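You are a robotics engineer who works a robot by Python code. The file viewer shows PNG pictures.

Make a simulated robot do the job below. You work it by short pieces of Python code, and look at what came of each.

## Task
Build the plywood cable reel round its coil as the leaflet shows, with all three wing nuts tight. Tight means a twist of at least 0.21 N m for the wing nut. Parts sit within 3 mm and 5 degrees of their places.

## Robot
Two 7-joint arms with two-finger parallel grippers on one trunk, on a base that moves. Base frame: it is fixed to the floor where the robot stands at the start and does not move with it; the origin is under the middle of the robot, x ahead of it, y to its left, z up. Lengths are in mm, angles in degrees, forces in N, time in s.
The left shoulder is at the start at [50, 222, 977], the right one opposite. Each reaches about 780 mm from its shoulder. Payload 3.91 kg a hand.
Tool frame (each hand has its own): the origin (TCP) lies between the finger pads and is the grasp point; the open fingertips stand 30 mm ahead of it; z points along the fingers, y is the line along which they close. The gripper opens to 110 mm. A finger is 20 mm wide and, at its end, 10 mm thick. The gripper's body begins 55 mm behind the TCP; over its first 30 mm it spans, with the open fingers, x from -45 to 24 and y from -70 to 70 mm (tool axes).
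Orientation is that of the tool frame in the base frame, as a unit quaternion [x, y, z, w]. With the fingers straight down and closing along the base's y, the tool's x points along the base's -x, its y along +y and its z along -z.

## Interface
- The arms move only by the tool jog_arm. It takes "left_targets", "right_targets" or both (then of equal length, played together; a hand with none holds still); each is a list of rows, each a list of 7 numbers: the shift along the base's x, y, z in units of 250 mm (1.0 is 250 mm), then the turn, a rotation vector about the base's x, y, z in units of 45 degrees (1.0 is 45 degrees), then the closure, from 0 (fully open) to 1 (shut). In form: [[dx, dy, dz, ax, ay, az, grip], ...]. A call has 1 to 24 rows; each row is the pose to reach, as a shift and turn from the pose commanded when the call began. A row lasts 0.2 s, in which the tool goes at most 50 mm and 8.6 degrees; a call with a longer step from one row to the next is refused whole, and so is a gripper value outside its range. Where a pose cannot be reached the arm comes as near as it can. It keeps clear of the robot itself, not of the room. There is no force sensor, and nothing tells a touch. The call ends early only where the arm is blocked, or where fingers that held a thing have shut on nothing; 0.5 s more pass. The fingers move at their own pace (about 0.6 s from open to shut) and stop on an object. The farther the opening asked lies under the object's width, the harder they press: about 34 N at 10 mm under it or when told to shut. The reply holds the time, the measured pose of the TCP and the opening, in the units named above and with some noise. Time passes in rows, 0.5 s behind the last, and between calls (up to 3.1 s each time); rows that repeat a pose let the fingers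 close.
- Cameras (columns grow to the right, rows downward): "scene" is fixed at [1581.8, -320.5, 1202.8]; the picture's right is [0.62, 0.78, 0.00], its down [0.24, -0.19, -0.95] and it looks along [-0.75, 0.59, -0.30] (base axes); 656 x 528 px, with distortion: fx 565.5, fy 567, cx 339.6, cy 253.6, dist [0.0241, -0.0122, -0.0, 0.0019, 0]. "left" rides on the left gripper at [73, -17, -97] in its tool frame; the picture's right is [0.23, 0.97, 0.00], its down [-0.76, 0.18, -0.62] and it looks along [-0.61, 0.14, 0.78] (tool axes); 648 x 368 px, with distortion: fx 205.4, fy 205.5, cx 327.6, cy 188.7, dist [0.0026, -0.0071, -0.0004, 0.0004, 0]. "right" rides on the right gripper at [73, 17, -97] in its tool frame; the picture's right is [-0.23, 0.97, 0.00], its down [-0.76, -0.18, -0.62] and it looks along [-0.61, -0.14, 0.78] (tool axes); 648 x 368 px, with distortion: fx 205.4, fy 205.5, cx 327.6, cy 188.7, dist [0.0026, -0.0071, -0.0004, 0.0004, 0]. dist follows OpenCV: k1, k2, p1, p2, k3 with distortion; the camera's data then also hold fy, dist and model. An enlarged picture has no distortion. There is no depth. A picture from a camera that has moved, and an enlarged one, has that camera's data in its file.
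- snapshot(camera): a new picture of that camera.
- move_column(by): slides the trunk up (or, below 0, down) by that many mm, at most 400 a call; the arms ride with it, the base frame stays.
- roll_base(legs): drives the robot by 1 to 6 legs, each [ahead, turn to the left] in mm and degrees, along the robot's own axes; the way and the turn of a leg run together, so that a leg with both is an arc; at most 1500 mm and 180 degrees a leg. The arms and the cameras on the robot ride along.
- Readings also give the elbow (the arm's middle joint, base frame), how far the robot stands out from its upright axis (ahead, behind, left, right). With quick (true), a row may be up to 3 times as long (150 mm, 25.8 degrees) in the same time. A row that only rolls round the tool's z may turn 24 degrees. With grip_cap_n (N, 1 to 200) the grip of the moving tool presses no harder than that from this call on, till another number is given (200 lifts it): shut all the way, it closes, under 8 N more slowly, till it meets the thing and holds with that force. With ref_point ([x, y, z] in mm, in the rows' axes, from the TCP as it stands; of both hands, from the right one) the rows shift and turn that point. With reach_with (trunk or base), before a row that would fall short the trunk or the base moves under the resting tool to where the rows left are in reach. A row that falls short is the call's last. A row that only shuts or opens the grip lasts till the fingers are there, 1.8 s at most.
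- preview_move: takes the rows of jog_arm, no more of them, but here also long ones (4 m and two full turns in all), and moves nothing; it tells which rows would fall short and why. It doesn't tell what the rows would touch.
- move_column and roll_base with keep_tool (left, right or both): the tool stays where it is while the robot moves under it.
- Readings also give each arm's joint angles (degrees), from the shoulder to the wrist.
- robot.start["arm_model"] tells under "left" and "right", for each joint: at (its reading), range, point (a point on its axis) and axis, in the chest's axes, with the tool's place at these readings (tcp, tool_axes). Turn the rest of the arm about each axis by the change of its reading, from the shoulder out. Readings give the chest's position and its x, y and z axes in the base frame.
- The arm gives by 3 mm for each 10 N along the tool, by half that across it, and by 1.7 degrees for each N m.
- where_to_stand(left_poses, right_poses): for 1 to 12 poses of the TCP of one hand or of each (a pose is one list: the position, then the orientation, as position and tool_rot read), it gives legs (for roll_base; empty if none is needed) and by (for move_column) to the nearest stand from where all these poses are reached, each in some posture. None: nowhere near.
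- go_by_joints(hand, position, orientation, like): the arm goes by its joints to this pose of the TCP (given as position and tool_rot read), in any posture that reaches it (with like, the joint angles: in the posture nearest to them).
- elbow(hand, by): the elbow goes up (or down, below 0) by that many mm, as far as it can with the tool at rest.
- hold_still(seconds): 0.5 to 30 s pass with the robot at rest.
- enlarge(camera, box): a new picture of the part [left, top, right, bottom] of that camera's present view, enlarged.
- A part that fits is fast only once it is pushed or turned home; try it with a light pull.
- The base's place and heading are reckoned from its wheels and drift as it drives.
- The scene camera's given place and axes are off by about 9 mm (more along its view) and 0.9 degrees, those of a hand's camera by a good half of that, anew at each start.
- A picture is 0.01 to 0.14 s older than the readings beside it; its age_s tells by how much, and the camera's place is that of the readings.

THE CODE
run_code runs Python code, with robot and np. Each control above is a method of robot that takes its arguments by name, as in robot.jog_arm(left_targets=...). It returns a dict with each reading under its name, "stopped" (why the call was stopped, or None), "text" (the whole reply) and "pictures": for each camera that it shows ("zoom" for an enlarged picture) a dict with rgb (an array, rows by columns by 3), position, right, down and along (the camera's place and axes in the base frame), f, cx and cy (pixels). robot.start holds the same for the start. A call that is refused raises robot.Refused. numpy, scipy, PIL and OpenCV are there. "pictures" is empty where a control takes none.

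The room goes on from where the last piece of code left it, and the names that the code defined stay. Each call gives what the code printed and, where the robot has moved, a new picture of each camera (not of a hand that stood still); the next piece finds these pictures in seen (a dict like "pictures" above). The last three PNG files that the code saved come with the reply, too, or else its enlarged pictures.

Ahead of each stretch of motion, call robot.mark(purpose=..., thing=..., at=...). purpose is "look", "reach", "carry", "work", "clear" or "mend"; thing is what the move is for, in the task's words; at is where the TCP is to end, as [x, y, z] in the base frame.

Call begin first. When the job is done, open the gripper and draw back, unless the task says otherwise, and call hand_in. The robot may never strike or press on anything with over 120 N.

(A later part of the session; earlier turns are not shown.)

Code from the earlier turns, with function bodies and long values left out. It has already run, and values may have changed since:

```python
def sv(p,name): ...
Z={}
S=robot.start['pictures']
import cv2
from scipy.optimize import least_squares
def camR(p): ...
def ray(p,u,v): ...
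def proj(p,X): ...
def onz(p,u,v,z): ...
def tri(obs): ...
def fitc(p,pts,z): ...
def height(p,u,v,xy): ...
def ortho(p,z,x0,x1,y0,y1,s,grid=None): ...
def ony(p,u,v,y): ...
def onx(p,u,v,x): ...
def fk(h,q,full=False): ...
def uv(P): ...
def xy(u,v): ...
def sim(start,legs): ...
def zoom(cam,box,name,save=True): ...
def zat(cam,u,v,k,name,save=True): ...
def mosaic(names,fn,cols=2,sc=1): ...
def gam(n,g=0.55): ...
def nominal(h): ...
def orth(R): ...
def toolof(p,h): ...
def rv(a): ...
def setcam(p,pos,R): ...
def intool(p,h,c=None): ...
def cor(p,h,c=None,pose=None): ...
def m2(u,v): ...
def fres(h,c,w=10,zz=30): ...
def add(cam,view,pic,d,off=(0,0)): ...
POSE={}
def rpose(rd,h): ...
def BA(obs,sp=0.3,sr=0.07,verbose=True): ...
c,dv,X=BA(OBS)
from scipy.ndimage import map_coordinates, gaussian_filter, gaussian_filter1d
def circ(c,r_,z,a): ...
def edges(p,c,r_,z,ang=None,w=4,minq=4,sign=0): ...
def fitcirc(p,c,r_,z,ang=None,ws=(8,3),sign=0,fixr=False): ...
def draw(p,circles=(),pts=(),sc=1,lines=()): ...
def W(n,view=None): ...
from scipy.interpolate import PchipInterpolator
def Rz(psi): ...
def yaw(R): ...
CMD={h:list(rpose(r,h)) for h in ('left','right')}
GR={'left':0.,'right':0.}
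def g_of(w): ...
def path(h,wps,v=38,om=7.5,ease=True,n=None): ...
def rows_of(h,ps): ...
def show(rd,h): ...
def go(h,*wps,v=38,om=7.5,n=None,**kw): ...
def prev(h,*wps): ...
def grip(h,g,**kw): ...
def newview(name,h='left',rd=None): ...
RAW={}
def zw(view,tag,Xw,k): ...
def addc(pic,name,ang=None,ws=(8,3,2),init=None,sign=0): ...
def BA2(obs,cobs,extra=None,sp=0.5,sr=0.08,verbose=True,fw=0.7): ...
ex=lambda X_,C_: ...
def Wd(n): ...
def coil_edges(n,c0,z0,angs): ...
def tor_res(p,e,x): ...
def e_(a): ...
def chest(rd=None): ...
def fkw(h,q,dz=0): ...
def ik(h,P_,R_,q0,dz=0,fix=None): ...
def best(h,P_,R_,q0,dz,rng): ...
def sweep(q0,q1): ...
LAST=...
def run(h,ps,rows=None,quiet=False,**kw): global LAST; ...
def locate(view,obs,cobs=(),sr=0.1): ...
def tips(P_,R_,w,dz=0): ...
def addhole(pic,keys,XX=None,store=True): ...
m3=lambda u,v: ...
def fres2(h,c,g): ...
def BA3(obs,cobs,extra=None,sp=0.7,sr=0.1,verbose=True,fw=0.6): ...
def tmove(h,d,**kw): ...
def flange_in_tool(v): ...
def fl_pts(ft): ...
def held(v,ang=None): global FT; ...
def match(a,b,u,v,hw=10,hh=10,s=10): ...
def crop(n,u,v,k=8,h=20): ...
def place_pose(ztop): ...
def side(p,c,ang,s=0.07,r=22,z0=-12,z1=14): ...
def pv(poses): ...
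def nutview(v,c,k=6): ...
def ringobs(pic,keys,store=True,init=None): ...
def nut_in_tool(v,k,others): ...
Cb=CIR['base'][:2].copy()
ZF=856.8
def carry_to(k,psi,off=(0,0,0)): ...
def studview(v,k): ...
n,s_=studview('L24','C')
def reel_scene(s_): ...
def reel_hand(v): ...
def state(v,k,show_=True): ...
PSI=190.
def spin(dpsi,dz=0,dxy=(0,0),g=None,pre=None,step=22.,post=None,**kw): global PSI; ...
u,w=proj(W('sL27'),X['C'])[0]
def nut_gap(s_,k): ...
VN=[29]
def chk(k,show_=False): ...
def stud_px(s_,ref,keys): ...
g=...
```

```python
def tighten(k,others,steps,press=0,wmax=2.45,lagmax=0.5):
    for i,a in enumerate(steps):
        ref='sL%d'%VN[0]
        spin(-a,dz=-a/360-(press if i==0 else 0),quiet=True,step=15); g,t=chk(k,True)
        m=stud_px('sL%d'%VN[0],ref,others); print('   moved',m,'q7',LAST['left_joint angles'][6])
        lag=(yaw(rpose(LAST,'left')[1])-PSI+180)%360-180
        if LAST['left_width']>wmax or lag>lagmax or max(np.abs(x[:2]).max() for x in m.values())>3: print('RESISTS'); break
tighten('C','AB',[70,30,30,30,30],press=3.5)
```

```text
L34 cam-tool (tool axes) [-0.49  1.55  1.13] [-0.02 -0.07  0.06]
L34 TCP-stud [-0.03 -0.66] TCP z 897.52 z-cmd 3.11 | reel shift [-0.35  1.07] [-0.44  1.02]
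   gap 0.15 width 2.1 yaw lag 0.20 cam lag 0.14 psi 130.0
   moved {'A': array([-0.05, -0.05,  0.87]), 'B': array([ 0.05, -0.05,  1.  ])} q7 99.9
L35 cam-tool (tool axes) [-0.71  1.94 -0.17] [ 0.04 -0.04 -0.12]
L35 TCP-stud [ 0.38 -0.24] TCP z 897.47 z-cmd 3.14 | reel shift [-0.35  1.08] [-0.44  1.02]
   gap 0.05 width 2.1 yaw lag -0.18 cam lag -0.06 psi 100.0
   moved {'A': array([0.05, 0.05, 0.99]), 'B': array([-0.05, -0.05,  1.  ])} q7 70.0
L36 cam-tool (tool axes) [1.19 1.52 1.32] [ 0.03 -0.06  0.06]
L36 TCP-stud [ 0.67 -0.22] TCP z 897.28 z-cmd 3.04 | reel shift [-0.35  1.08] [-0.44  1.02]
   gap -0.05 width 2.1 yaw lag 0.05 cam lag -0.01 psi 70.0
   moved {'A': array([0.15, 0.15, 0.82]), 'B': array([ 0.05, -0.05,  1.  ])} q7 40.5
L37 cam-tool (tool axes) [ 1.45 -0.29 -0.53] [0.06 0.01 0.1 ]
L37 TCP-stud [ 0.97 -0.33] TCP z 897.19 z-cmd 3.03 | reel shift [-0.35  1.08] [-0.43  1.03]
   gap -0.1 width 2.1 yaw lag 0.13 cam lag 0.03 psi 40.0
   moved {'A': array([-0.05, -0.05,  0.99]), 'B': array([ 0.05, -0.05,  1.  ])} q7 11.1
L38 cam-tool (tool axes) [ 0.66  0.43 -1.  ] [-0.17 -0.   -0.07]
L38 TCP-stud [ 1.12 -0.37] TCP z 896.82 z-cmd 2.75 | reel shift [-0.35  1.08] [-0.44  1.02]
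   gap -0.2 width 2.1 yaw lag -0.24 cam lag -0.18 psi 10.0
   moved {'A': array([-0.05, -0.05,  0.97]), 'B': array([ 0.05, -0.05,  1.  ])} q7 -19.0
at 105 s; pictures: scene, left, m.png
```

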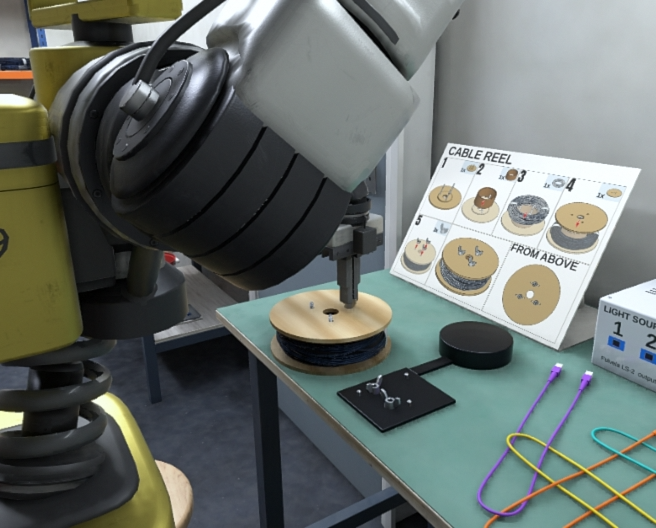

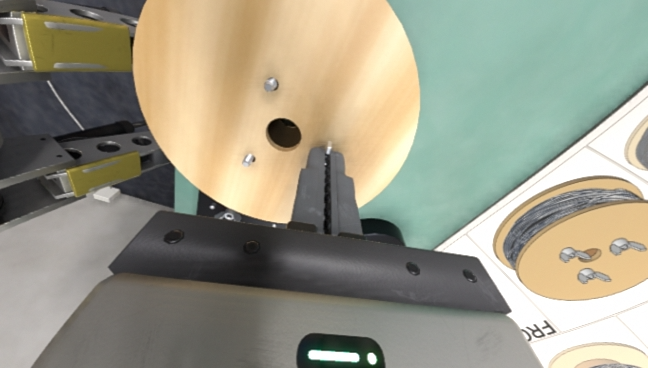

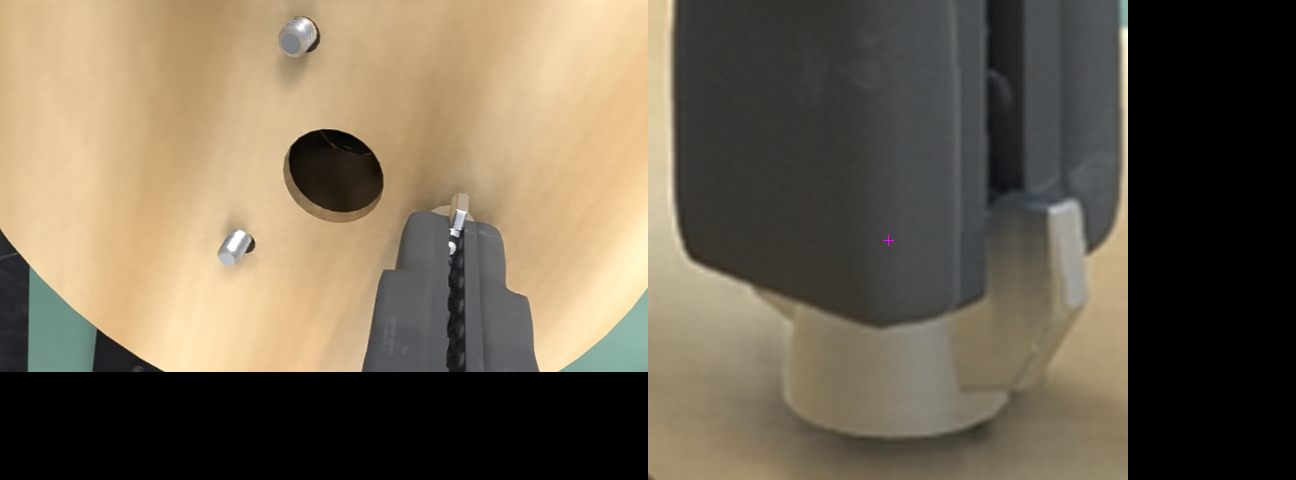

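```python
tighten('C','AB',[35,35,35,35])
```

```text
L39 cam-tool (tool axes) [0.71 0.73 0.18] [0.   0.03 0.07]
L39 TCP-stud [ 1.3  -0.85] TCP z 896.73 z-cmd 2.75 | reel shift [-0.35  1.08] [-0.43  1.02]
   gap -0.3 width 2.1 yaw lag 0.18 cam lag 0.11 psi -25.0
   moved {'A': array([-0.05, -0.05,  0.99]), 'B': array([-0.05, -0.05,  1.  ])} q7 -53.4
L40 cam-tool (tool axes) [-0.15 -0.43  0.74] [0.02 0.14 0.06]
L40 TCP-stud [ 1.18 -1.18] TCP z 896.80 z-cmd 2.92 | reel shift [-0.35  1.08] [-0.43  1.03]
   gap -0.4 width 2.1 yaw lag -0.16 cam lag -0.22 psi -60.0
   moved {'A': array([ 0.05, -0.05,  0.99]), 'B': array([-0.05, -0.05,  1.  ])} q7 -88.6
L41 cam-tool (tool axes) [-0.85 -0.15  0.15] [ 0.07 -0.11  0.01]
L41 TCP-stud [ 0.75 -1.63] TCP z 896.73 z-cmd 2.95 | reel shift [-0.35  1.08] [-0.43  1.02]
   gap -0.45 width 2.1 yaw lag -0.11 cam lag -0.12 psi -95.0
   moved {'A': array([-0.05, -0.05,  0.99]), 'B': array([-0.05, -0.05,  1.  ])} q7 -123.2
L42 cam-tool (tool axes) [-1.25 -0.58  0.93] [0.11 0.   0.08]
L42 TCP-stud [ 0.41 -1.68] TCP z 896.75 z-cmd 3.06 | reel shift [-0.34  1.09] [-0.43  1.02]
   gap -0.55 width 2.1 yaw lag 0.05 cam lag -0.02 psi -130.0
   moved {'A': array([0.05, 0.05, 0.95]), 'B': array([ 0.05, -0.05,  1.  ])} q7 -157.7
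at 109 s; pictures: scene, left, m.png
```

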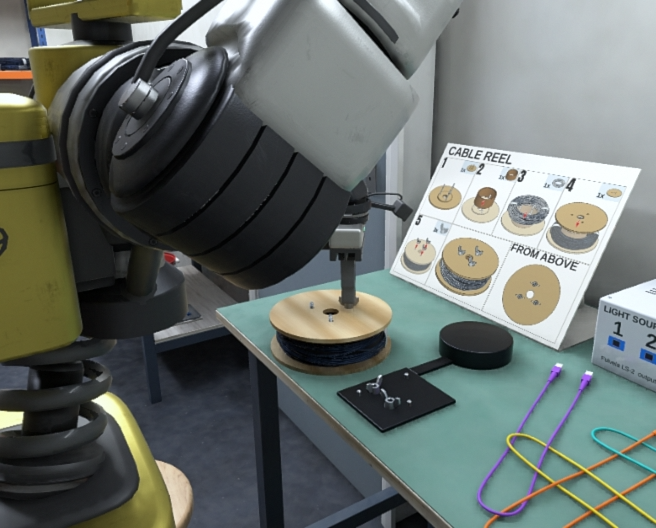

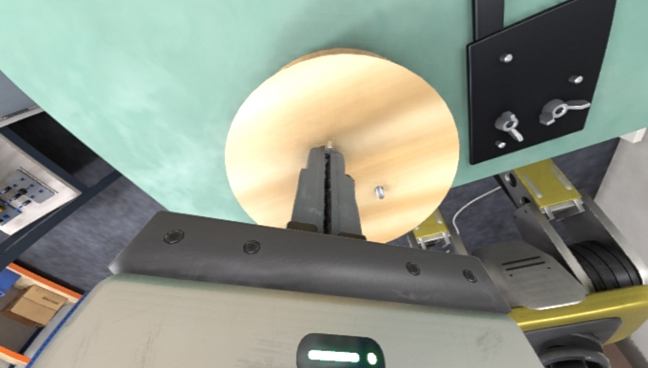

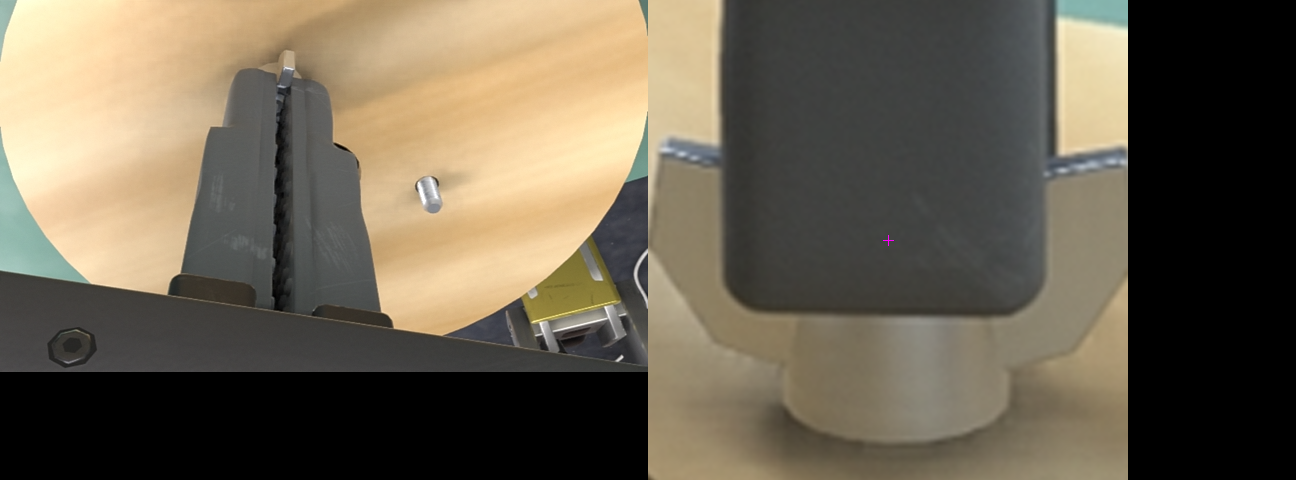

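```python
def release(up,w=40):
    P0,R0=CMD['left']; run('left',[(P0+[0,0,up],R0,GR['left']),(P0+[0,0,up],R0,g_of(w))],quiet=True)
release(3.5)
g,t=chk('C'); v='L%d'%VN[0]; n=zw(v,'nut',X['C']+[0,0,0],6)
p=W('nuts'); im=gaussian_filter(np.asarray(p['rgb']).astype(float).mean(2),0.6)
for k in ('N1','N2','N3'):
    c=X[k]; az=np.degrees(np.arctan2(*(p['position'][:2]-c[:2])[::-1])); zs=np.arange(802,809,0.05)
    pr=[map_coordinates(im,proj(p,circ(c,7.3,z,np.arange(az-50,az+20,4.))).T[::-1],order=1).mean() for z in zs]; print(k,c[2]-zs[gaussian_filter1d(np.array(pr),3,order=1).argmax()])
print('plate corner',tri([(W('nuts'),426,86),(Wd('L0nuts'),1084-648,722-372)]))
mosaic([crop(n,324,180,4,80),crop('L27nut',321,170,5,64)],'m.png')
```

```text
L43 cam-tool (tool axes) [-1.27 -0.6   0.86] [ 0.1   0.02 -0.05]
L43 TCP-stud [ 0.51 -1.79] TCP z 896.70 z-cmd -0.49 | reel shift [-0.33  1.08] [-0.43  1.02]
   gap 0.9 width 40.0 yaw lag -0.20 cam lag -0.15 psi -130.0
N1 9.068422294953052
N2 8.034480734002955
N3 7.697241721997216
plate corner (array([1045.01,  202.35,  804.65]), [0.57, 0.57])
at 109 s; pictures: scene, left, m.png
```

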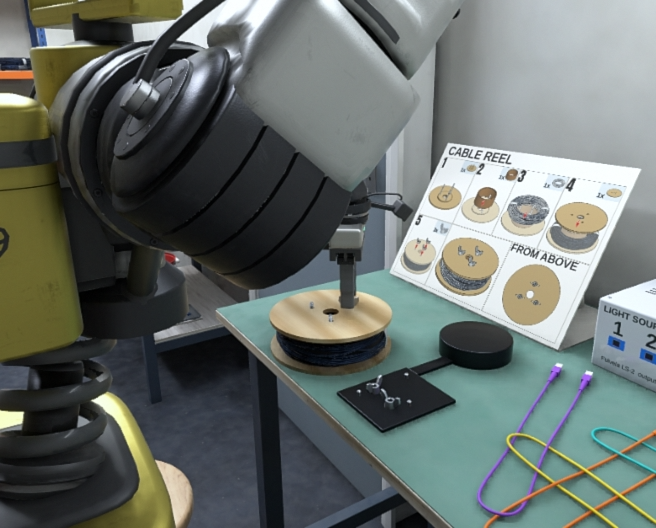

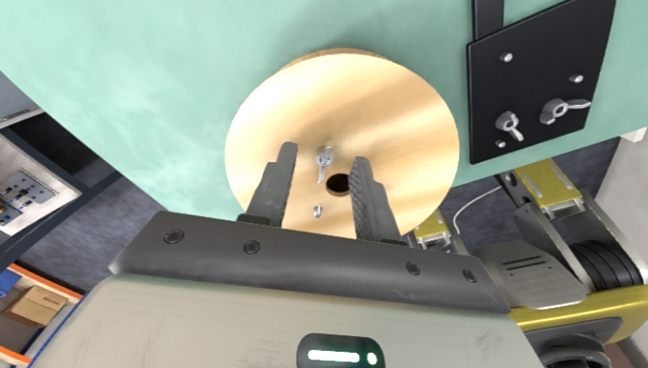

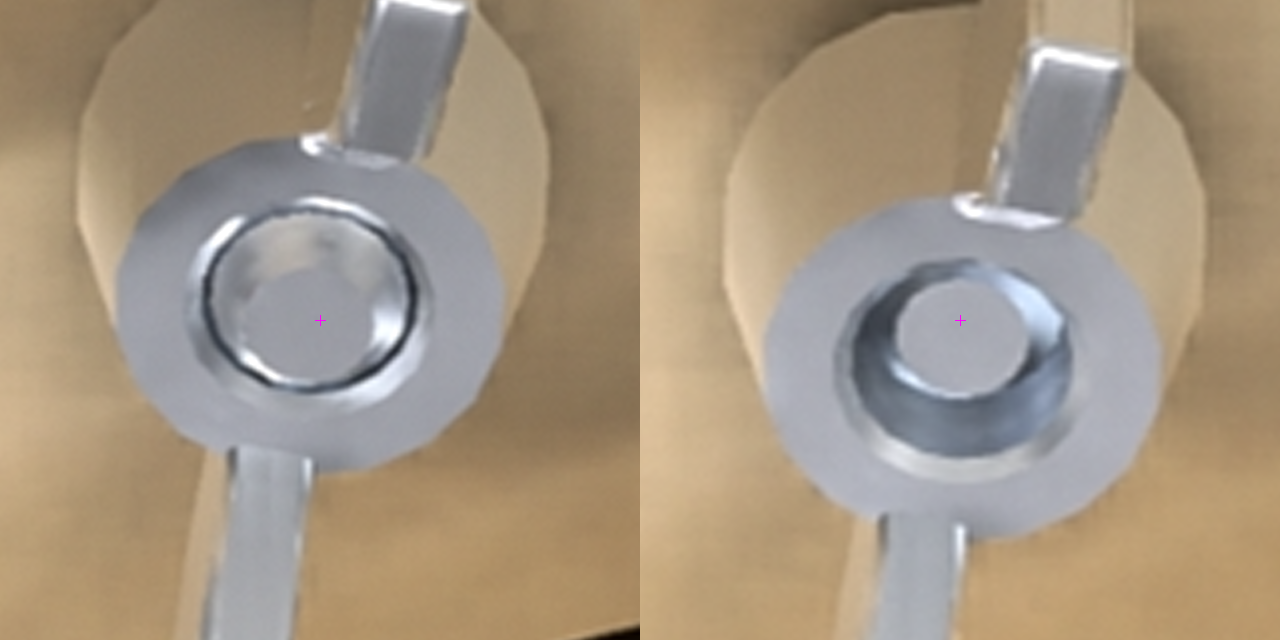

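```python
def unc(x,y,u,v,k,h): return (x/k+u-h,y/k+v-h)
p=intool(Z['L27nut'],'left'); zt_=33.3
top=fitc(p,[unc(x-640,y,321,170,5,64) for x,y in ((766,372),(1161,365),(985,538),(940,196),(820,478),(1120,478),(812,252),(1120,260))],zt_); print(top)
for h in (8,8.5,9,9.5): print(h,fitc(p,[unc(x-640,y,321,170,5,64) for x,y in ((725,230),(1206,230),(940,7),(800,60),(1185,125),(745,130))],zt_+h))
# stud tip above the flange: stud A seen in view L38
p=W('L38st'); mosaic([crop('L38st',238,246,12,25),crop('L29st',214,233,12,25),crop('L19H',150,168,7,43),crop('sL24',333,203,10,30)],'m.png')
```

```text
(array([-0.56,  0.03]), np.float64(5.95), array([ 0.03, -0.07,  0.03, -0.03, -0.1 ,  0.08,  0.07, -0.  ]))
8 (array([-0.11, -0.13]), np.float64(7.53), array([ 0.  , -0.04, -0.06,  0.03,  0.07,  0.  ]))
8.5 (array([-0.39, -0.07]), np.float64(7.56), array([ 0.  , -0.04, -0.06,  0.03,  0.07,  0.  ]))
9 (array([-0.66, -0.02]), np.float64(7.58), array([ 0.  , -0.04, -0.06,  0.03,  0.07,  0.  ]))
9.5 (array([-0.94,  0.03]), np.float64(7.61), array([ 0.  , -0.04, -0.06,  0.03,  0.07,  0.  ]))
at 109 s; pictures: m.png
```

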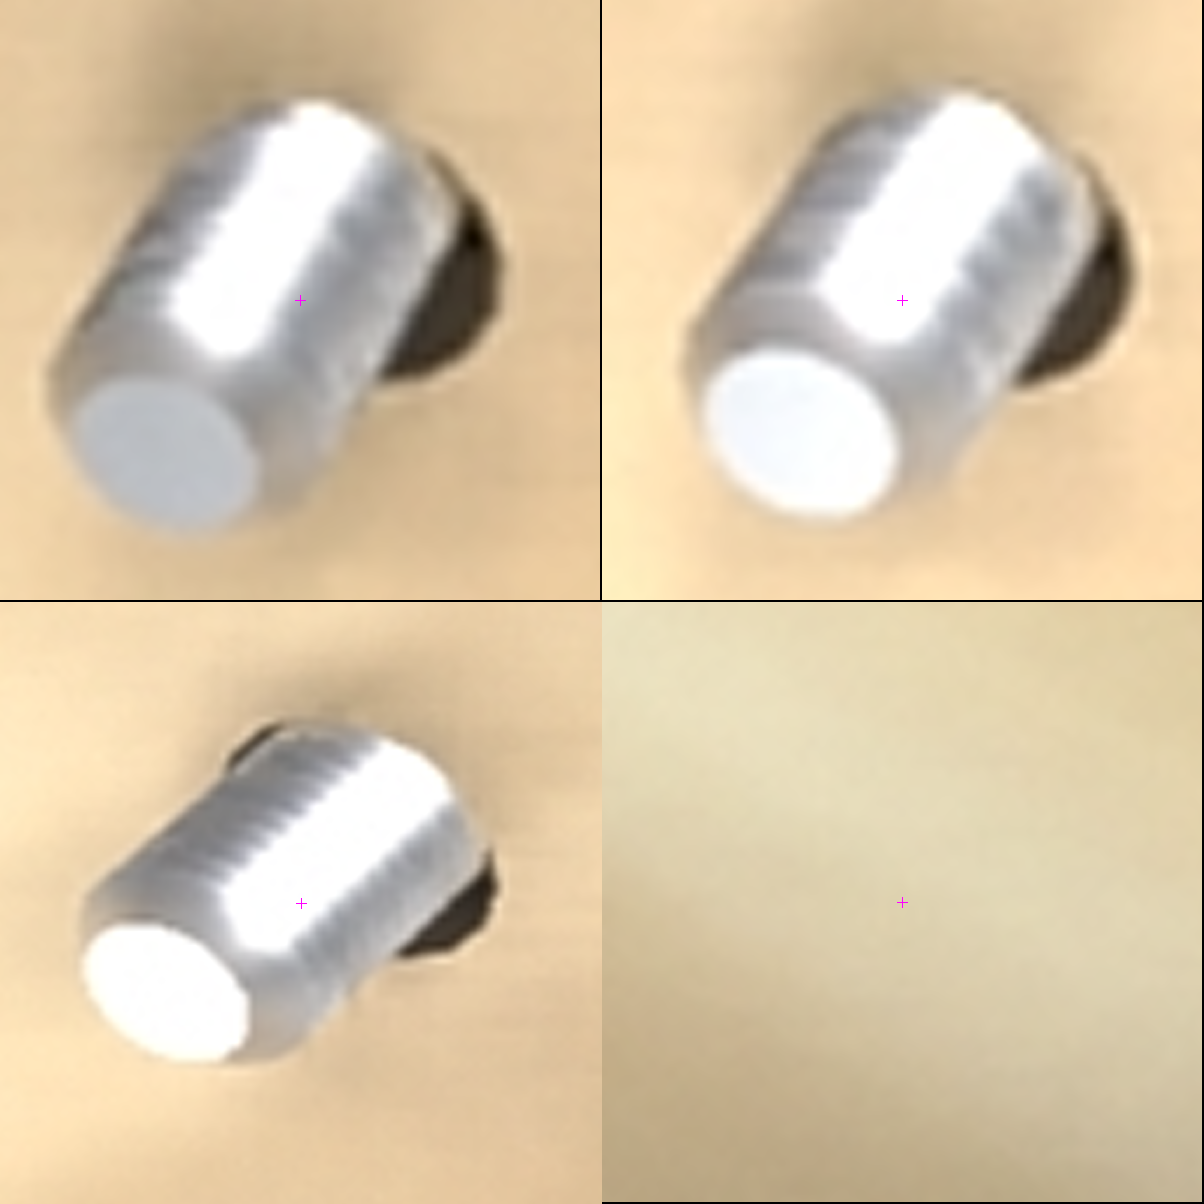

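```python
spin(180,dz=0.9,post=1.0,quiet=True); g,t=chk('C')
assert LAST['left_width']<2.6
tighten('C','AB',[30,30,30,30,30,30],press=3.5)
```

```text
L44 cam-tool (tool axes) [ 0.94  0.37 -0.27] [ 0.03  0.08 -0.  ]
L44 TCP-stud [ 0.59 -0.41] TCP z 897.86 z-cmd -0.23 | reel shift [-0.29  1.07] [-0.39  0.99]
   gap -0.55 width 2.0 yaw lag 0.31 cam lag 0.31 psi 50.0
L45 cam-tool (tool axes) [-0.37  0.63 -1.36] [-0.3  -0.16 -0.1 ]
L45 TCP-stud [ 1.   -0.08] TCP z 897.47 z-cmd 2.97 | reel shift [-0.25  1.05] [-0.37  1.05]
   gap -0.55 width 2.0 yaw lag 0.15 cam lag 0.25 psi 20.0
   moved {'A': array([-0.05, -0.05,  0.98]), 'B': array([ 0.05, -0.05,  1.  ])} q7 -8.6
L46 cam-tool (tool axes) [0.64 0.53 0.32] [-0.05  0.06  0.  ]
L46 TCP-stud [ 0.84 -0.72] TCP z 897.41 z-cmd 2.99 | reel shift [-0.22  1.03] [-0.33  1.09]
   gap -0.55 width 2.0 yaw lag 0.36 cam lag 0.36 psi -10.0
   moved {'A': array([-0.05, -0.05,  0.97]), 'B': array([-0.05, -0.05,  1.  ])} q7 -38.2
L47 cam-tool (tool axes) [1.01 0.18 0.21] [0.07 0.15 0.16]
L47 TCP-stud [ 1.05 -0.84] TCP z 897.68 z-cmd 3.35 | reel shift [-0.19  1.  ] [-0.31  1.05]
   gap -0.55 width 2.1 yaw lag 1.10 cam lag 0.94 psi -40.0
   moved {'A': array([0.05, 0.05, 0.99]), 'B': array([-0.05, -0.05,  1.  ])} q7 -67.2
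RESISTS
at 114 s; pictures: scene, left, m.png
```

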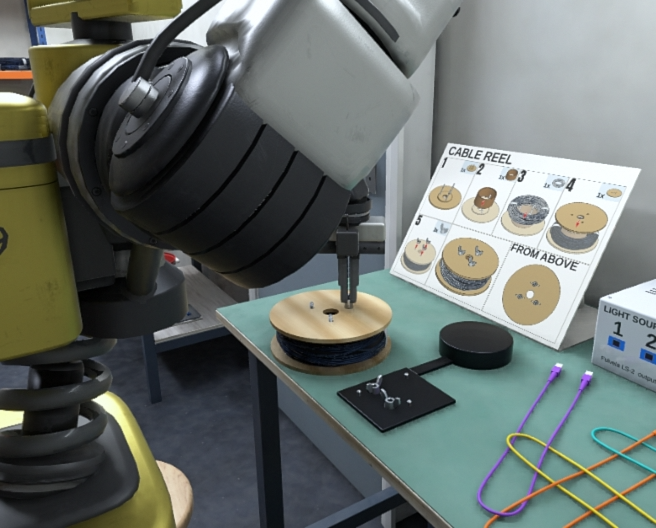

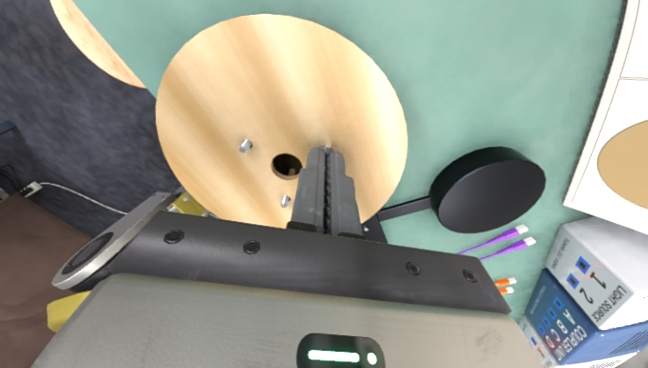

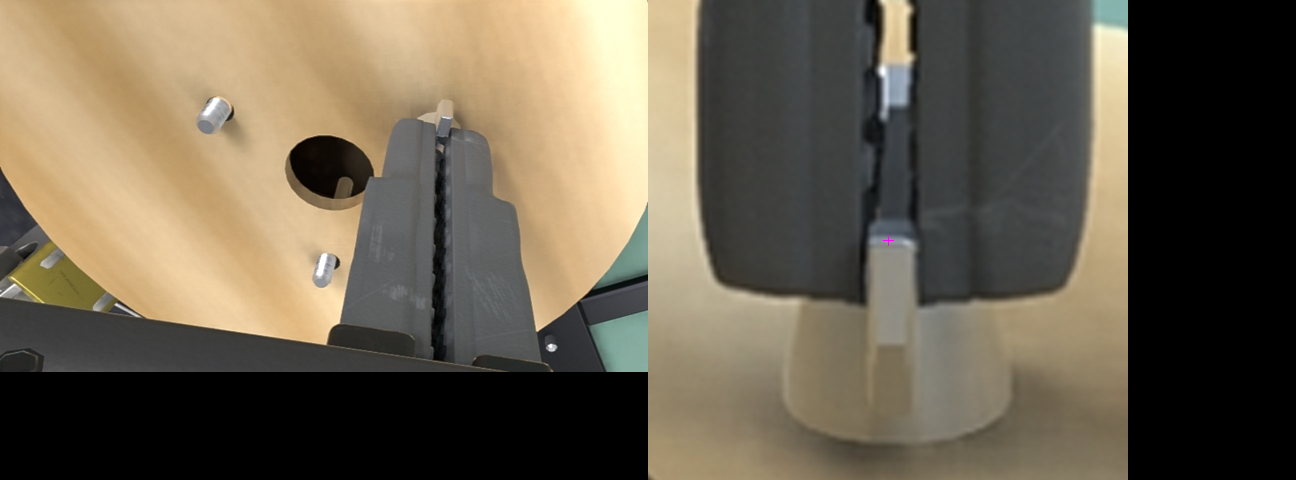

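```python
def body_shots(tag):
    P_,R_=CMD['left']; u,w=proj(cor(S['scene'],'scene'),P_+[0,0,70])[0]; zat('scene',u+5,w,5,'b'+tag,0)
    for i,(u,w) in enumerate(((110,90),(538,90),(560,200),(90,200))): zat('left',u,w,3,'q%s%d'%(tag,i),0)
def springback(a,b,pose):
    """turn of the hand between two sets of hand-camera shots, from the flow of the still surroundings"""
    D0=[];D1=[];L=[]
    for i in range(4):
        pa,pb=Z['q%s%d'%(a,i)],Z['q%s%d'%(b,i)]; A=cv2.cvtColor(np.asarray(pa['rgb']).astype(np.uint8),cv2.COLOR_RGB2GRAY); B=cv2.cvtColor(np.asarray(pb['rgb']).astype(np.uint8),cv2.COLOR_RGB2GRAY)
        B=np.clip(B*(A.mean()/B.mean()),0,255).astype(np.uint8)
        f0=cv2.goodFeaturesToTrack(cv2.GaussianBlur(A,(0,0),1.2),40,0.03,12)
        if f0 is None: continue
        f1,st,er=cv2.calcOpticalFlowPyrLK(A,B,f0,None,winSize=(25,25),maxLevel=3); p=cor(pa,'left',pose=pose)
        for x0,x1,s_ in zip(f0[:,0],f1[:,0],st[:,0]):
            o,d0=ray(p,*x0); q=proj(cor(S['left'],'left',pose=pose),o+100*d0)[0]
            if not s_ or (q[1]>190+(q[0]-160)*0.135 and 85<q[0]<560) or d0[2]>-0.05: continue
            Q=o+d0*(800-o[2])/d0[2]; l=(800-o[2])/d0[2] if Q[1]>60 and Q[0]>690 else -o[2]/d0[2]
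            D0.append(d0); D1.append(ray(p,*x1)[1]); L.append(l)
    D0,D1,L=map(np.array,(D0,D1,L)); arm=o-(pose[0]-[0,0,30])
    def f(x):
        R=rv(x[3:]); v=(D0*L[:,None]-(x[:3]+R@arm-arm))@R; v/=np.linalg.norm(v,axis=1)[:,None]; return np.r_[((v-D1)*1500).ravel(),x[:3]/0.5,x[3:5]/0.2]
    s=least_squares(f,np.zeros(6),loss='soft_l1'); s=least_squares(f,s.x,loss='cauchy'); print('spring-back',s.x,'n',len(L),'med',np.median(np.abs(s.fun)).round(2),'-> %.2f N m'%(-s.x[5]/1.7))
body_shots('a'); pose=rpose(LAST,'left')
robot.mark(purpose='clear',thing='first wing nut',at=[916,195,920])
release(3.3,18); body_shots('b'); g,t=chk('C',True); springback('a','b',pose); print(LAST['left_joint angles'])
```

```text
L48 cam-tool (tool axes) [ 0.78 -0.78  1.31] [ 0.01  0.04 -0.14]
L48 TCP-stud [ 1.33 -0.9 ] TCP z 896.31 z-cmd -1.32 | reel shift [-0.27  1.05] [-0.39  1.1 ]
   gap -0.6 width 18.3 yaw lag -0.13 cam lag 0.00 psi -40.0
spring-back [ 0.36  0.06 -0.97  0.15 -0.05 -1.08] n 89 med 0.29 -> 0.64 N m
[68.0, 54.1, -79.2, 113.5, 75.3, -88.5, -68.1]
at 115 s; pictures: scene, left, m.png
```

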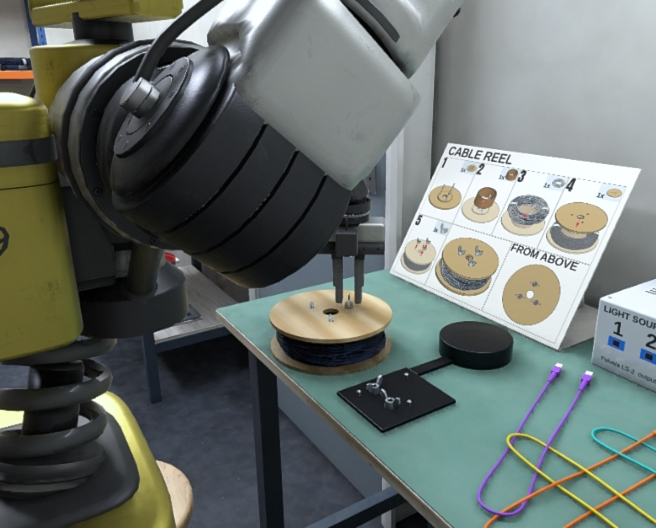

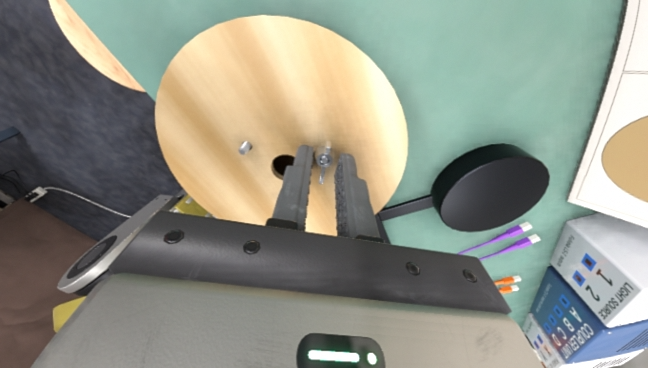

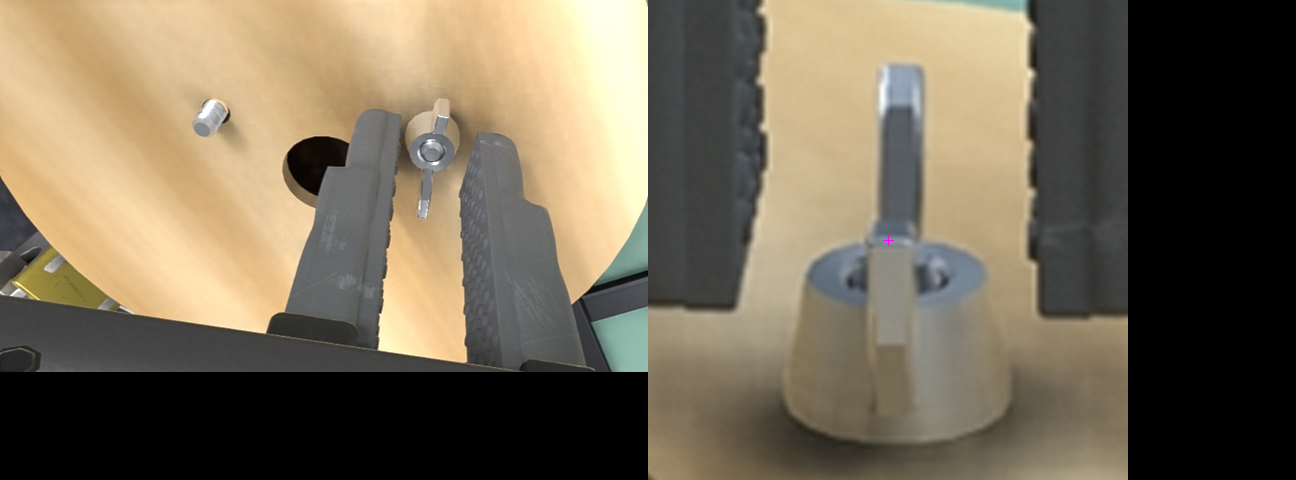

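```python
ns=[zw('L48',k,X[k],6) for k in 'ABC']; rel48=reel_hand('L48'); REEL=reel_scene('sL48')[0].copy(); print(REEL)
mosaic(ns,'m0.png',2)
def path2(wps,v=22,om=14):
    """wps: (pos,psi,grip); vertical tool, any amount of roll"""
    A=np.array([np.r_[CMD['left'][0],PSI,GR['left']]]+[np.r_[w[0],w[1],w[2]] for w in wps]); T=[0]
    for a,b in zip(A,A[1:]): T.append(T[-1]+max(np.linalg.norm((b-a)[:3])/v,abs(b[3]-a[3])/om,0.4))
    N=int(np.ceil(T[-1]+1.5)); wv=np.minimum(1,np.minimum(np.arange(1,N+1),np.arange(N,0,-1))/2.4)
    return PchipInterpolator(T,A)(np.clip(np.cumsum(wv)/wv.sum()*T[-1],0,T[-1]))
def go2(*wps,v=22,om=14,**kw):
    global PSI
    Q=path2(wps,v,om); assert len(Q)<=24,len(Q); P0=CMD['left'][0]
    rows=[[float(x) for x in np.r_[(q[:3]-P0)/250,0,0,(q[3]-PSI)/45,np.clip(q[4],0,1)]] for q in Q]
    if np.abs(np.diff(np.r_[PSI,Q[:,3]])).max()>8.5: kw['quick']=True
    rd=run('left',[(Q[-1,:3],Rz(Q[-1,3]),float(np.clip(Q[-1,4],0,1)))],rows=rows,**kw); PSI=float(Q[-1,3]); return rd
N=X['N2']; p0=CMD['left'][0]; g18=g_of(18)
robot.mark(purpose='reach',thing='second wing nut',at=[float(N[0]),float(N[1]),846])
go2((p0+[0,0,18],PSI,g18),(p0+[22,-8,32],PSI+35,g18),([N[0]-40,N[1]+14,915],135,g18),([N[0],N[1]+0.5,876],184,g18),([N[0],N[1]+0.7,858],186.7,g18))
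def nut_in_tool(v,k,others,pegs=()):
    n,s_=nutview(v,X[k]+[0,0,5]); n2=zw(v,'all',np.mean([X[j] for j in [k]+others+list(pegs)],0),3.0)
    o=ringobs(n2,[k]+others,store=False)
    for j in pegs:
        g=np.asarray(Z[n2]['rgb']).astype(float).mean(2); c2,r2,_,m=fitcirc(W(n2),X[j],1.5,X[j][2],ws=(5,2.5,2),sign=-1); print(j,c2-X[j][:2],r2,m)
    d,_=locate(v,o); Pq=POSE[v][0]+d[:3]; Rq=rv(d[3:])@POSE[v][1]
    print('nut in tool',Rq.T@(X[k]-Pq),'actual-cmd',Pq-CMD['left'][0])
    mosaic([draw(cor(Z[n2],'left',pose=(Pq,Rq)),[],[X[j] for j in ('P1','P2','P3')]),draw(W(s_),[],lines=tips(Pq,Rq,LAST['left_width']+0.5))],'m.png'); return Rq.T@(X[k]-Pq)
nt=nut_in_tool('L49','N2',['N1']); VN[0]=49
```

```text
[913.89 161.74]
left t 119.7 stopped None pos [1106.5  119.4  858.1] err [-0.83 -0.48  0.1 ] rot err [ 0.11  0.12 -0.05] yaw -173.3 w 18.3 
   q [37.5, 12.8, -59.4, 110.8, 42.5, -115.1, 172.5] elbow [851.6, 38.6, 940.8] chest [1108.5, -213.6, 1166.8] {"left joints allow a turn about the tool's z of": [360.0, 0.0]}
L49 cam-tool (tool axes) [-0.92 -0.54 -0.3 ] [-0.08  0.02 -0.06]
L49all N2 [-0.87  0.92] 6.07 70 0.02
L49all N1 [-0.55 -0.23] 4.69 19 0.1
nut in tool [-0.96  0.03 45.25] actual-cmd [ 1.04 -0.65  1.93]
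at 120 s; pictures: scene, left, m0.png, m.png
```

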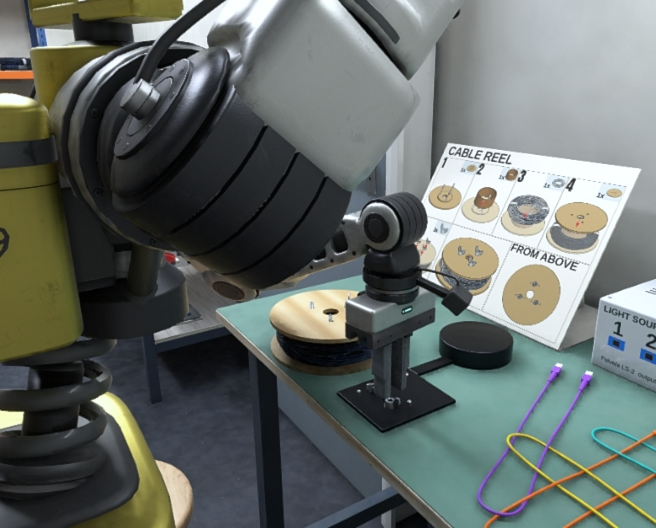

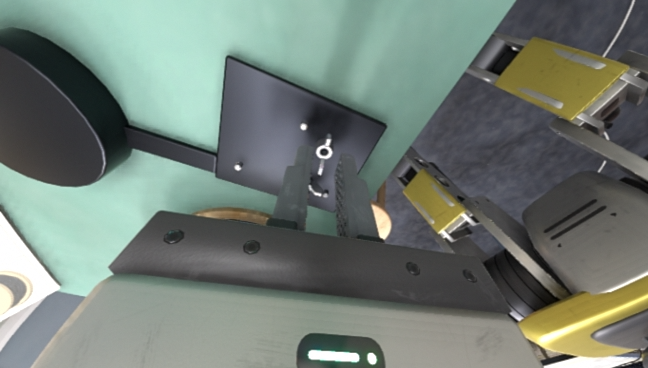

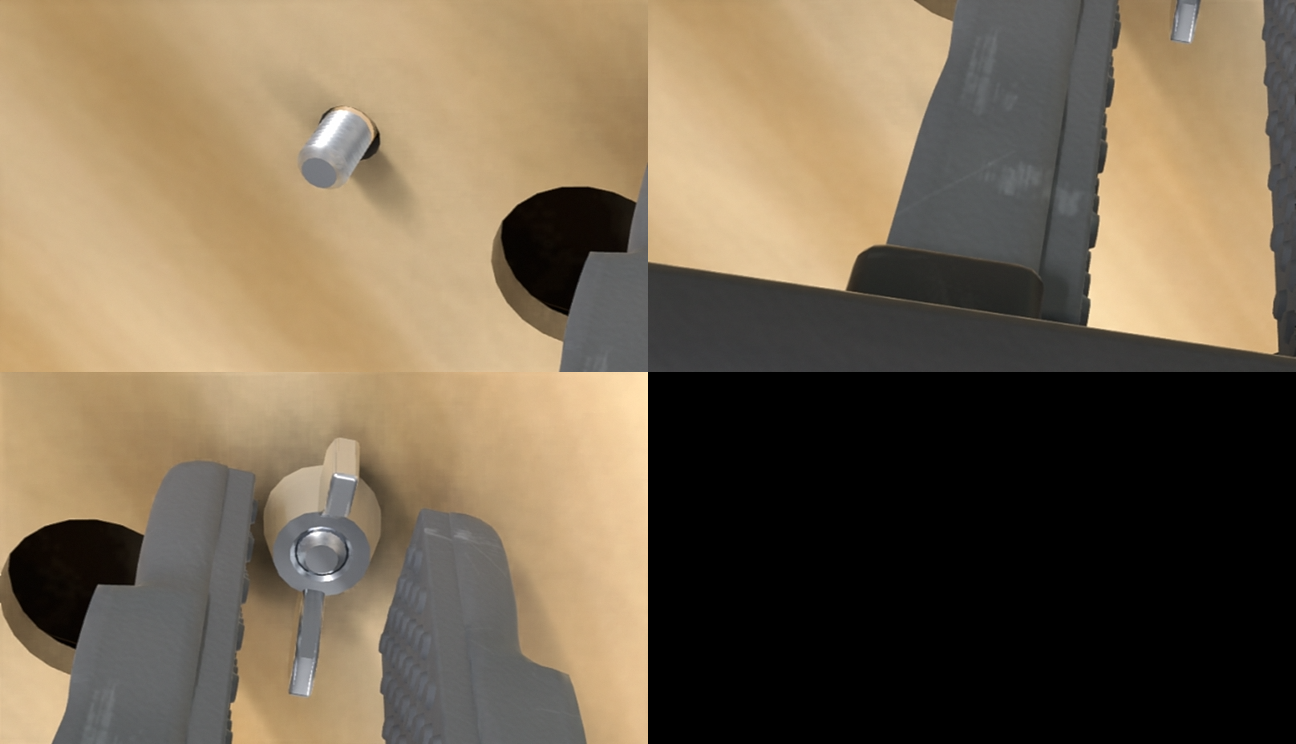

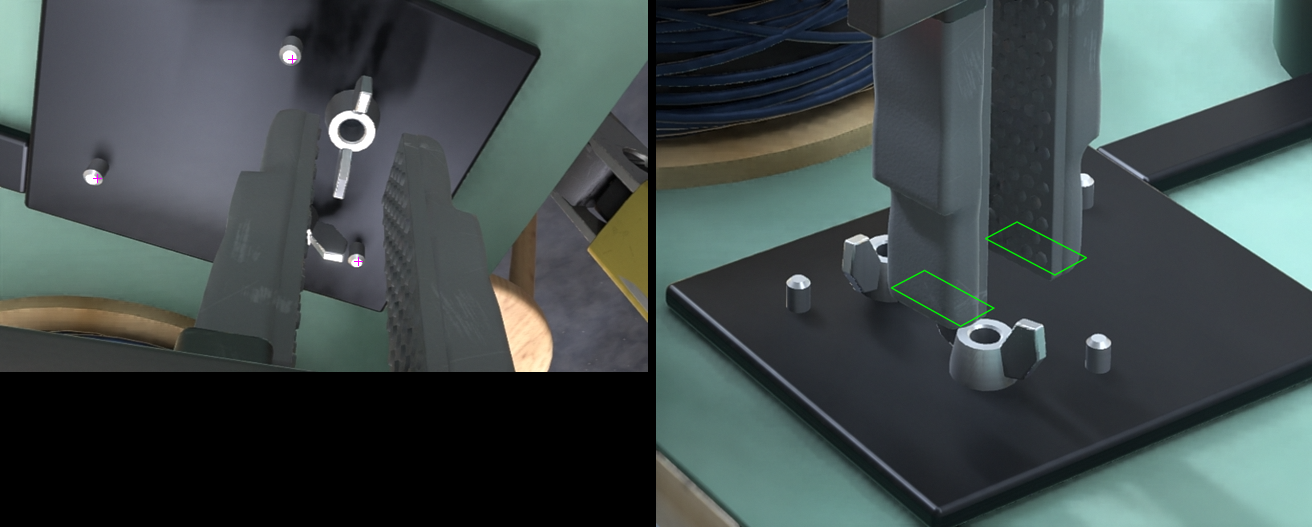

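```python
def pegobs(v,keys):
    out=[];ims=[]
    for j in keys:
        n=zw(v,j,X[j],6); g=np.asarray(Z[n]['rgb']).astype(float).min(2); u,w=proj(W(n),X[j])[0]
        m=cv2.morphologyEx((g>0.93*g[int(w)-20:int(w)+20,int(u)-20:int(u)+20].max()).astype(np.uint8),cv2.MORPH_OPEN,cv2.getStructuringElement(cv2.MORPH_ELLIPSE,(9,9)))
        _,lab,st,cen=cv2.connectedComponentsWithStats(m); i=1+np.argmin(np.linalg.norm(cen[1:]-[u,w],axis=1)); out.append((n,j,*cen[i])); ims.append(crop(n,*cen[i],5,30))
    mosaic(ims,'p.png',3); return out
def nut_loc(v,k,pegs):
    o=ringobs(v+'nut',[k],store=False)+pegobs(v,pegs); d,res=locate(v,o); Pq=POSE[v][0]+d[:3]; Rq=rv(d[3:])@POSE[v][1]
    print('res',res[:-6]*.7,'nut in tool',Rq.T@(X[k]-Pq),'actual-cmd',Pq-CMD['left'][0])
    mosaic([v+'nut',draw(W('s'+v),[],lines=tips(Pq,Rq,LAST['left_width']+0.5))],'m.png'); return Rq.T@(X[k]-Pq)
nt=nut_loc('L49','N2',['P1','P2','P3'])
```

```text
L49nut N2 [-0.86  0.9 ] 6.05 69 0.03
res [ 0.11  0.43  0.48 -0.36 -0.13  0.45 -0.35 -0.51] nut in tool [ 0.47 -0.63 42.62] actual-cmd [-0.34 -1.45 -0.7 ]
at 120 s; pictures: p.png, m.png
```

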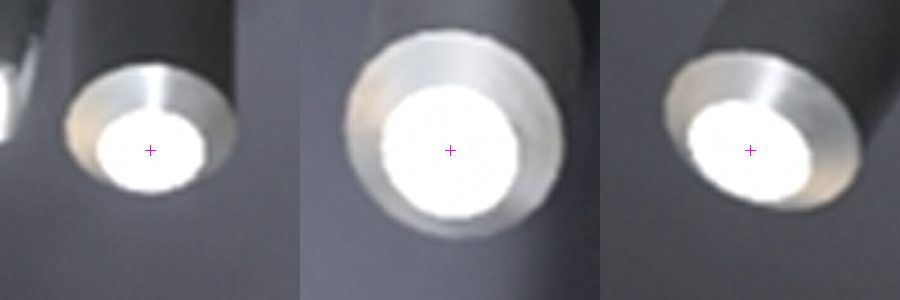

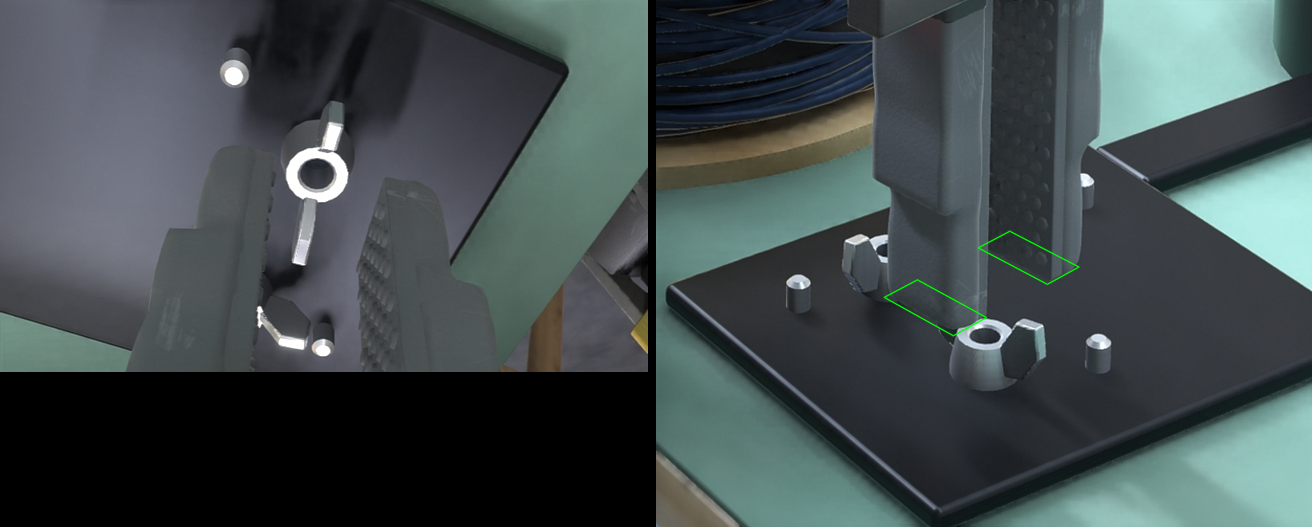

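```python
XO={k:X[k].copy() for k in 'ABC'}; CbO=Cb.copy()
Cb=REEL+[0.09,-0.22]
pose48=(np.r_[Cb,ZF]-rel48,POSE['L48'][1]); ZS=ZF+10.2
A_=onz(cor(Z['L48A'],'left',pose=pose48),318,172.5,ZS); C_=onz(cor(Z['L48C'],'left',pose=pose48),320.5,185.5,ZS)
da=np.degrees(np.arctan2(*(C_-A_)[1::-1])-np.arctan2(*(XO['C']-XO['A'])[1::-1])); m0=(XO['A']+XO['C'])/2; m1=(A_+C_)/2
for k in 'ABC': X[k]=np.r_[(m1+rv([0,0,da])@(XO[k]-m0))[:2],XO[k][2]]
print(da,np.linalg.norm(C_-A_),{k:X[k] for k in 'ABC'})
print({k:proj(W('sL48'),X[k])[0]-proj(W('sL48'),XO[k])[0] for k in 'AB'},stud_px('sL48','sL24','AB'))
tmove('left',[0.3,-0.3,11.4],v=4,quiet=True)
grip('left',1.0)
a=nutview('L50',X['N2']+[0,0,5]); VN[0]=50
assert 1.5<LAST['left_width']<3
robot.mark(purpose='carry',thing='second wing nut',at=[float(X['B'][0]),float(X['B'][1]),903])
def carry2(k,psi,off=(0,0,0)):
    p0=CMD['left'][0]; T=np.r_[X[k][:2],911.5]+off; d=(p0-T)[:2]; d/=np.linalg.norm(d); y0=PSI
    go2((p0+[0,0,22],y0,1),([*(p0[:2]-16*d),908],y0+(psi-y0)*.2,1),([*(p0[:2]-62*d),928],y0+(psi-y0)*.45,1),([*(T[:2]+7*d),925],psi-(psi-y0)*.02,1),([*T[:2],917],psi,1),(T,psi,1),v=18,om=8.3)
carry2('B',184,(0,0.6,0))
n,s_=studview('L51','B'); VN[0]=51; print('TCP-stud',np.r_[Cb,ZF]-reel_hand('L51')-X['B'])
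u,w=proj(W(s_),X['B'])[0]; mosaic([a[0],draw(W(n),[(X[k],1.8,ZS) for k in 'ABC']),crop(s_,u,w-5,4,60)],'m.png')
```

```text
-1.5651763254600355 58.72805857651167 {'A': array([883.03, 146.29, 866.54]), 'B': array([941.57, 141.77, 866.57]), 'C': array([916.04, 194.92, 866.57])}
{'A': array([ 1.51, -2.27]), 'B': array([-4.09, -1.1 ])} {'A': array([ 2.15, -1.95,  0.91]), 'B': array([-2.65, -0.95,  0.98])}
left t 121.4 stopped None pos [1108.   120.3  845.7] err [ 0.41  0.09 -0.9 ] rot err [ 0.11  0.12 -0.16] yaw -173.5 w 2.0 
   q [36.8, 13.2, -60.3, 109.6, 41.4, -113.2, 171.6] elbow [849.9, 35.9, 935.7] chest [1108.5, -213.6, 1166.8] {"left joints allow a turn about the tool's z of": [360.0, 0.0]}
L50 cam-tool (tool axes) [-1.17 -0.9  -1.11] [ 0.08  0.05 -0.14]
left t 122.1 stopped None pos [1107.2  118.7  862.1] err [165.63 -23.67 -49.4 ] rot err [0.11 0.12 2.54] yaw -173.5 w 2.0 
   q [37.7, 12.5, -59.0, 110.9, 42.6, -115.8, 172.3] elbow [854.9, 42.9, 940.6] chest [1108.5, -213.7, 1166.8] {'left hand out of reach, approached as far as the arm can': 'row 2 (row 2: joint 6, 7 at its end (1 is at the shoulder); short by 6.0 mm and 0.0 degrees)', "left joints allow a turn about the tool's z of": [360.0, 0.0]}
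Traceback (most recent call last):
  File "code73", line 18, in <module>
    carry2('B',184,(0,0.6,0))
    ~~~~~~^^^^^^^^^^^^^^^^^^^
  File "code73", line 17, in carry2
    go2((p0+[0,0,22],y0,1),([*(p0[:2]-16*d),908],y0+(psi-y0)*.2,1),([*(p0[:2]-62*d),928],y0+(psi-y0)*.45,1),([*(T[:2]+7*d),925],psi-(psi-y0)*.02,1),([*T[:2],917],psi,1),(T,psi,1),v=18,om=8.3)
    ~~~^^^^^^^^^^^^^^^^^^^^^^^^^^^^^^^^^^^^^^^^^^^^^^^^^^^^^^^^^^^^^^^^^^^^^^^^^^^^^^^^^^^^^^^^^^^^^^^^^^^^^^^^^^^^^^^^^^^^^^^^^^^^^^^^^^^^^^^^^^^^^^^^^^^^^^^^^^^^^^^^^^^^^^^^^^^^^^^^^^^^^^^^
  File "code71", line 15, in go2
    rd=run('left',[(Q[-1,:3],Rz(Q[-1,3]),float(np.clip(Q[-1,4],0,1)))],rows=rows,**kw); PSI=float(Q[-1,3]); return rd
  File "code33", line 10, in run
    if rd['stopped'] or any('reach' in k for k in odd): raise RuntimeError('stopped or short')
                                                        ^^^^^^^^^^^^^^^^^^^^^^^^^^^^^^^^^^^^^^
RuntimeError: stopped or short
at 122 s; pictures: scene, left, 376_zoom.png, 377_zoom.png
```

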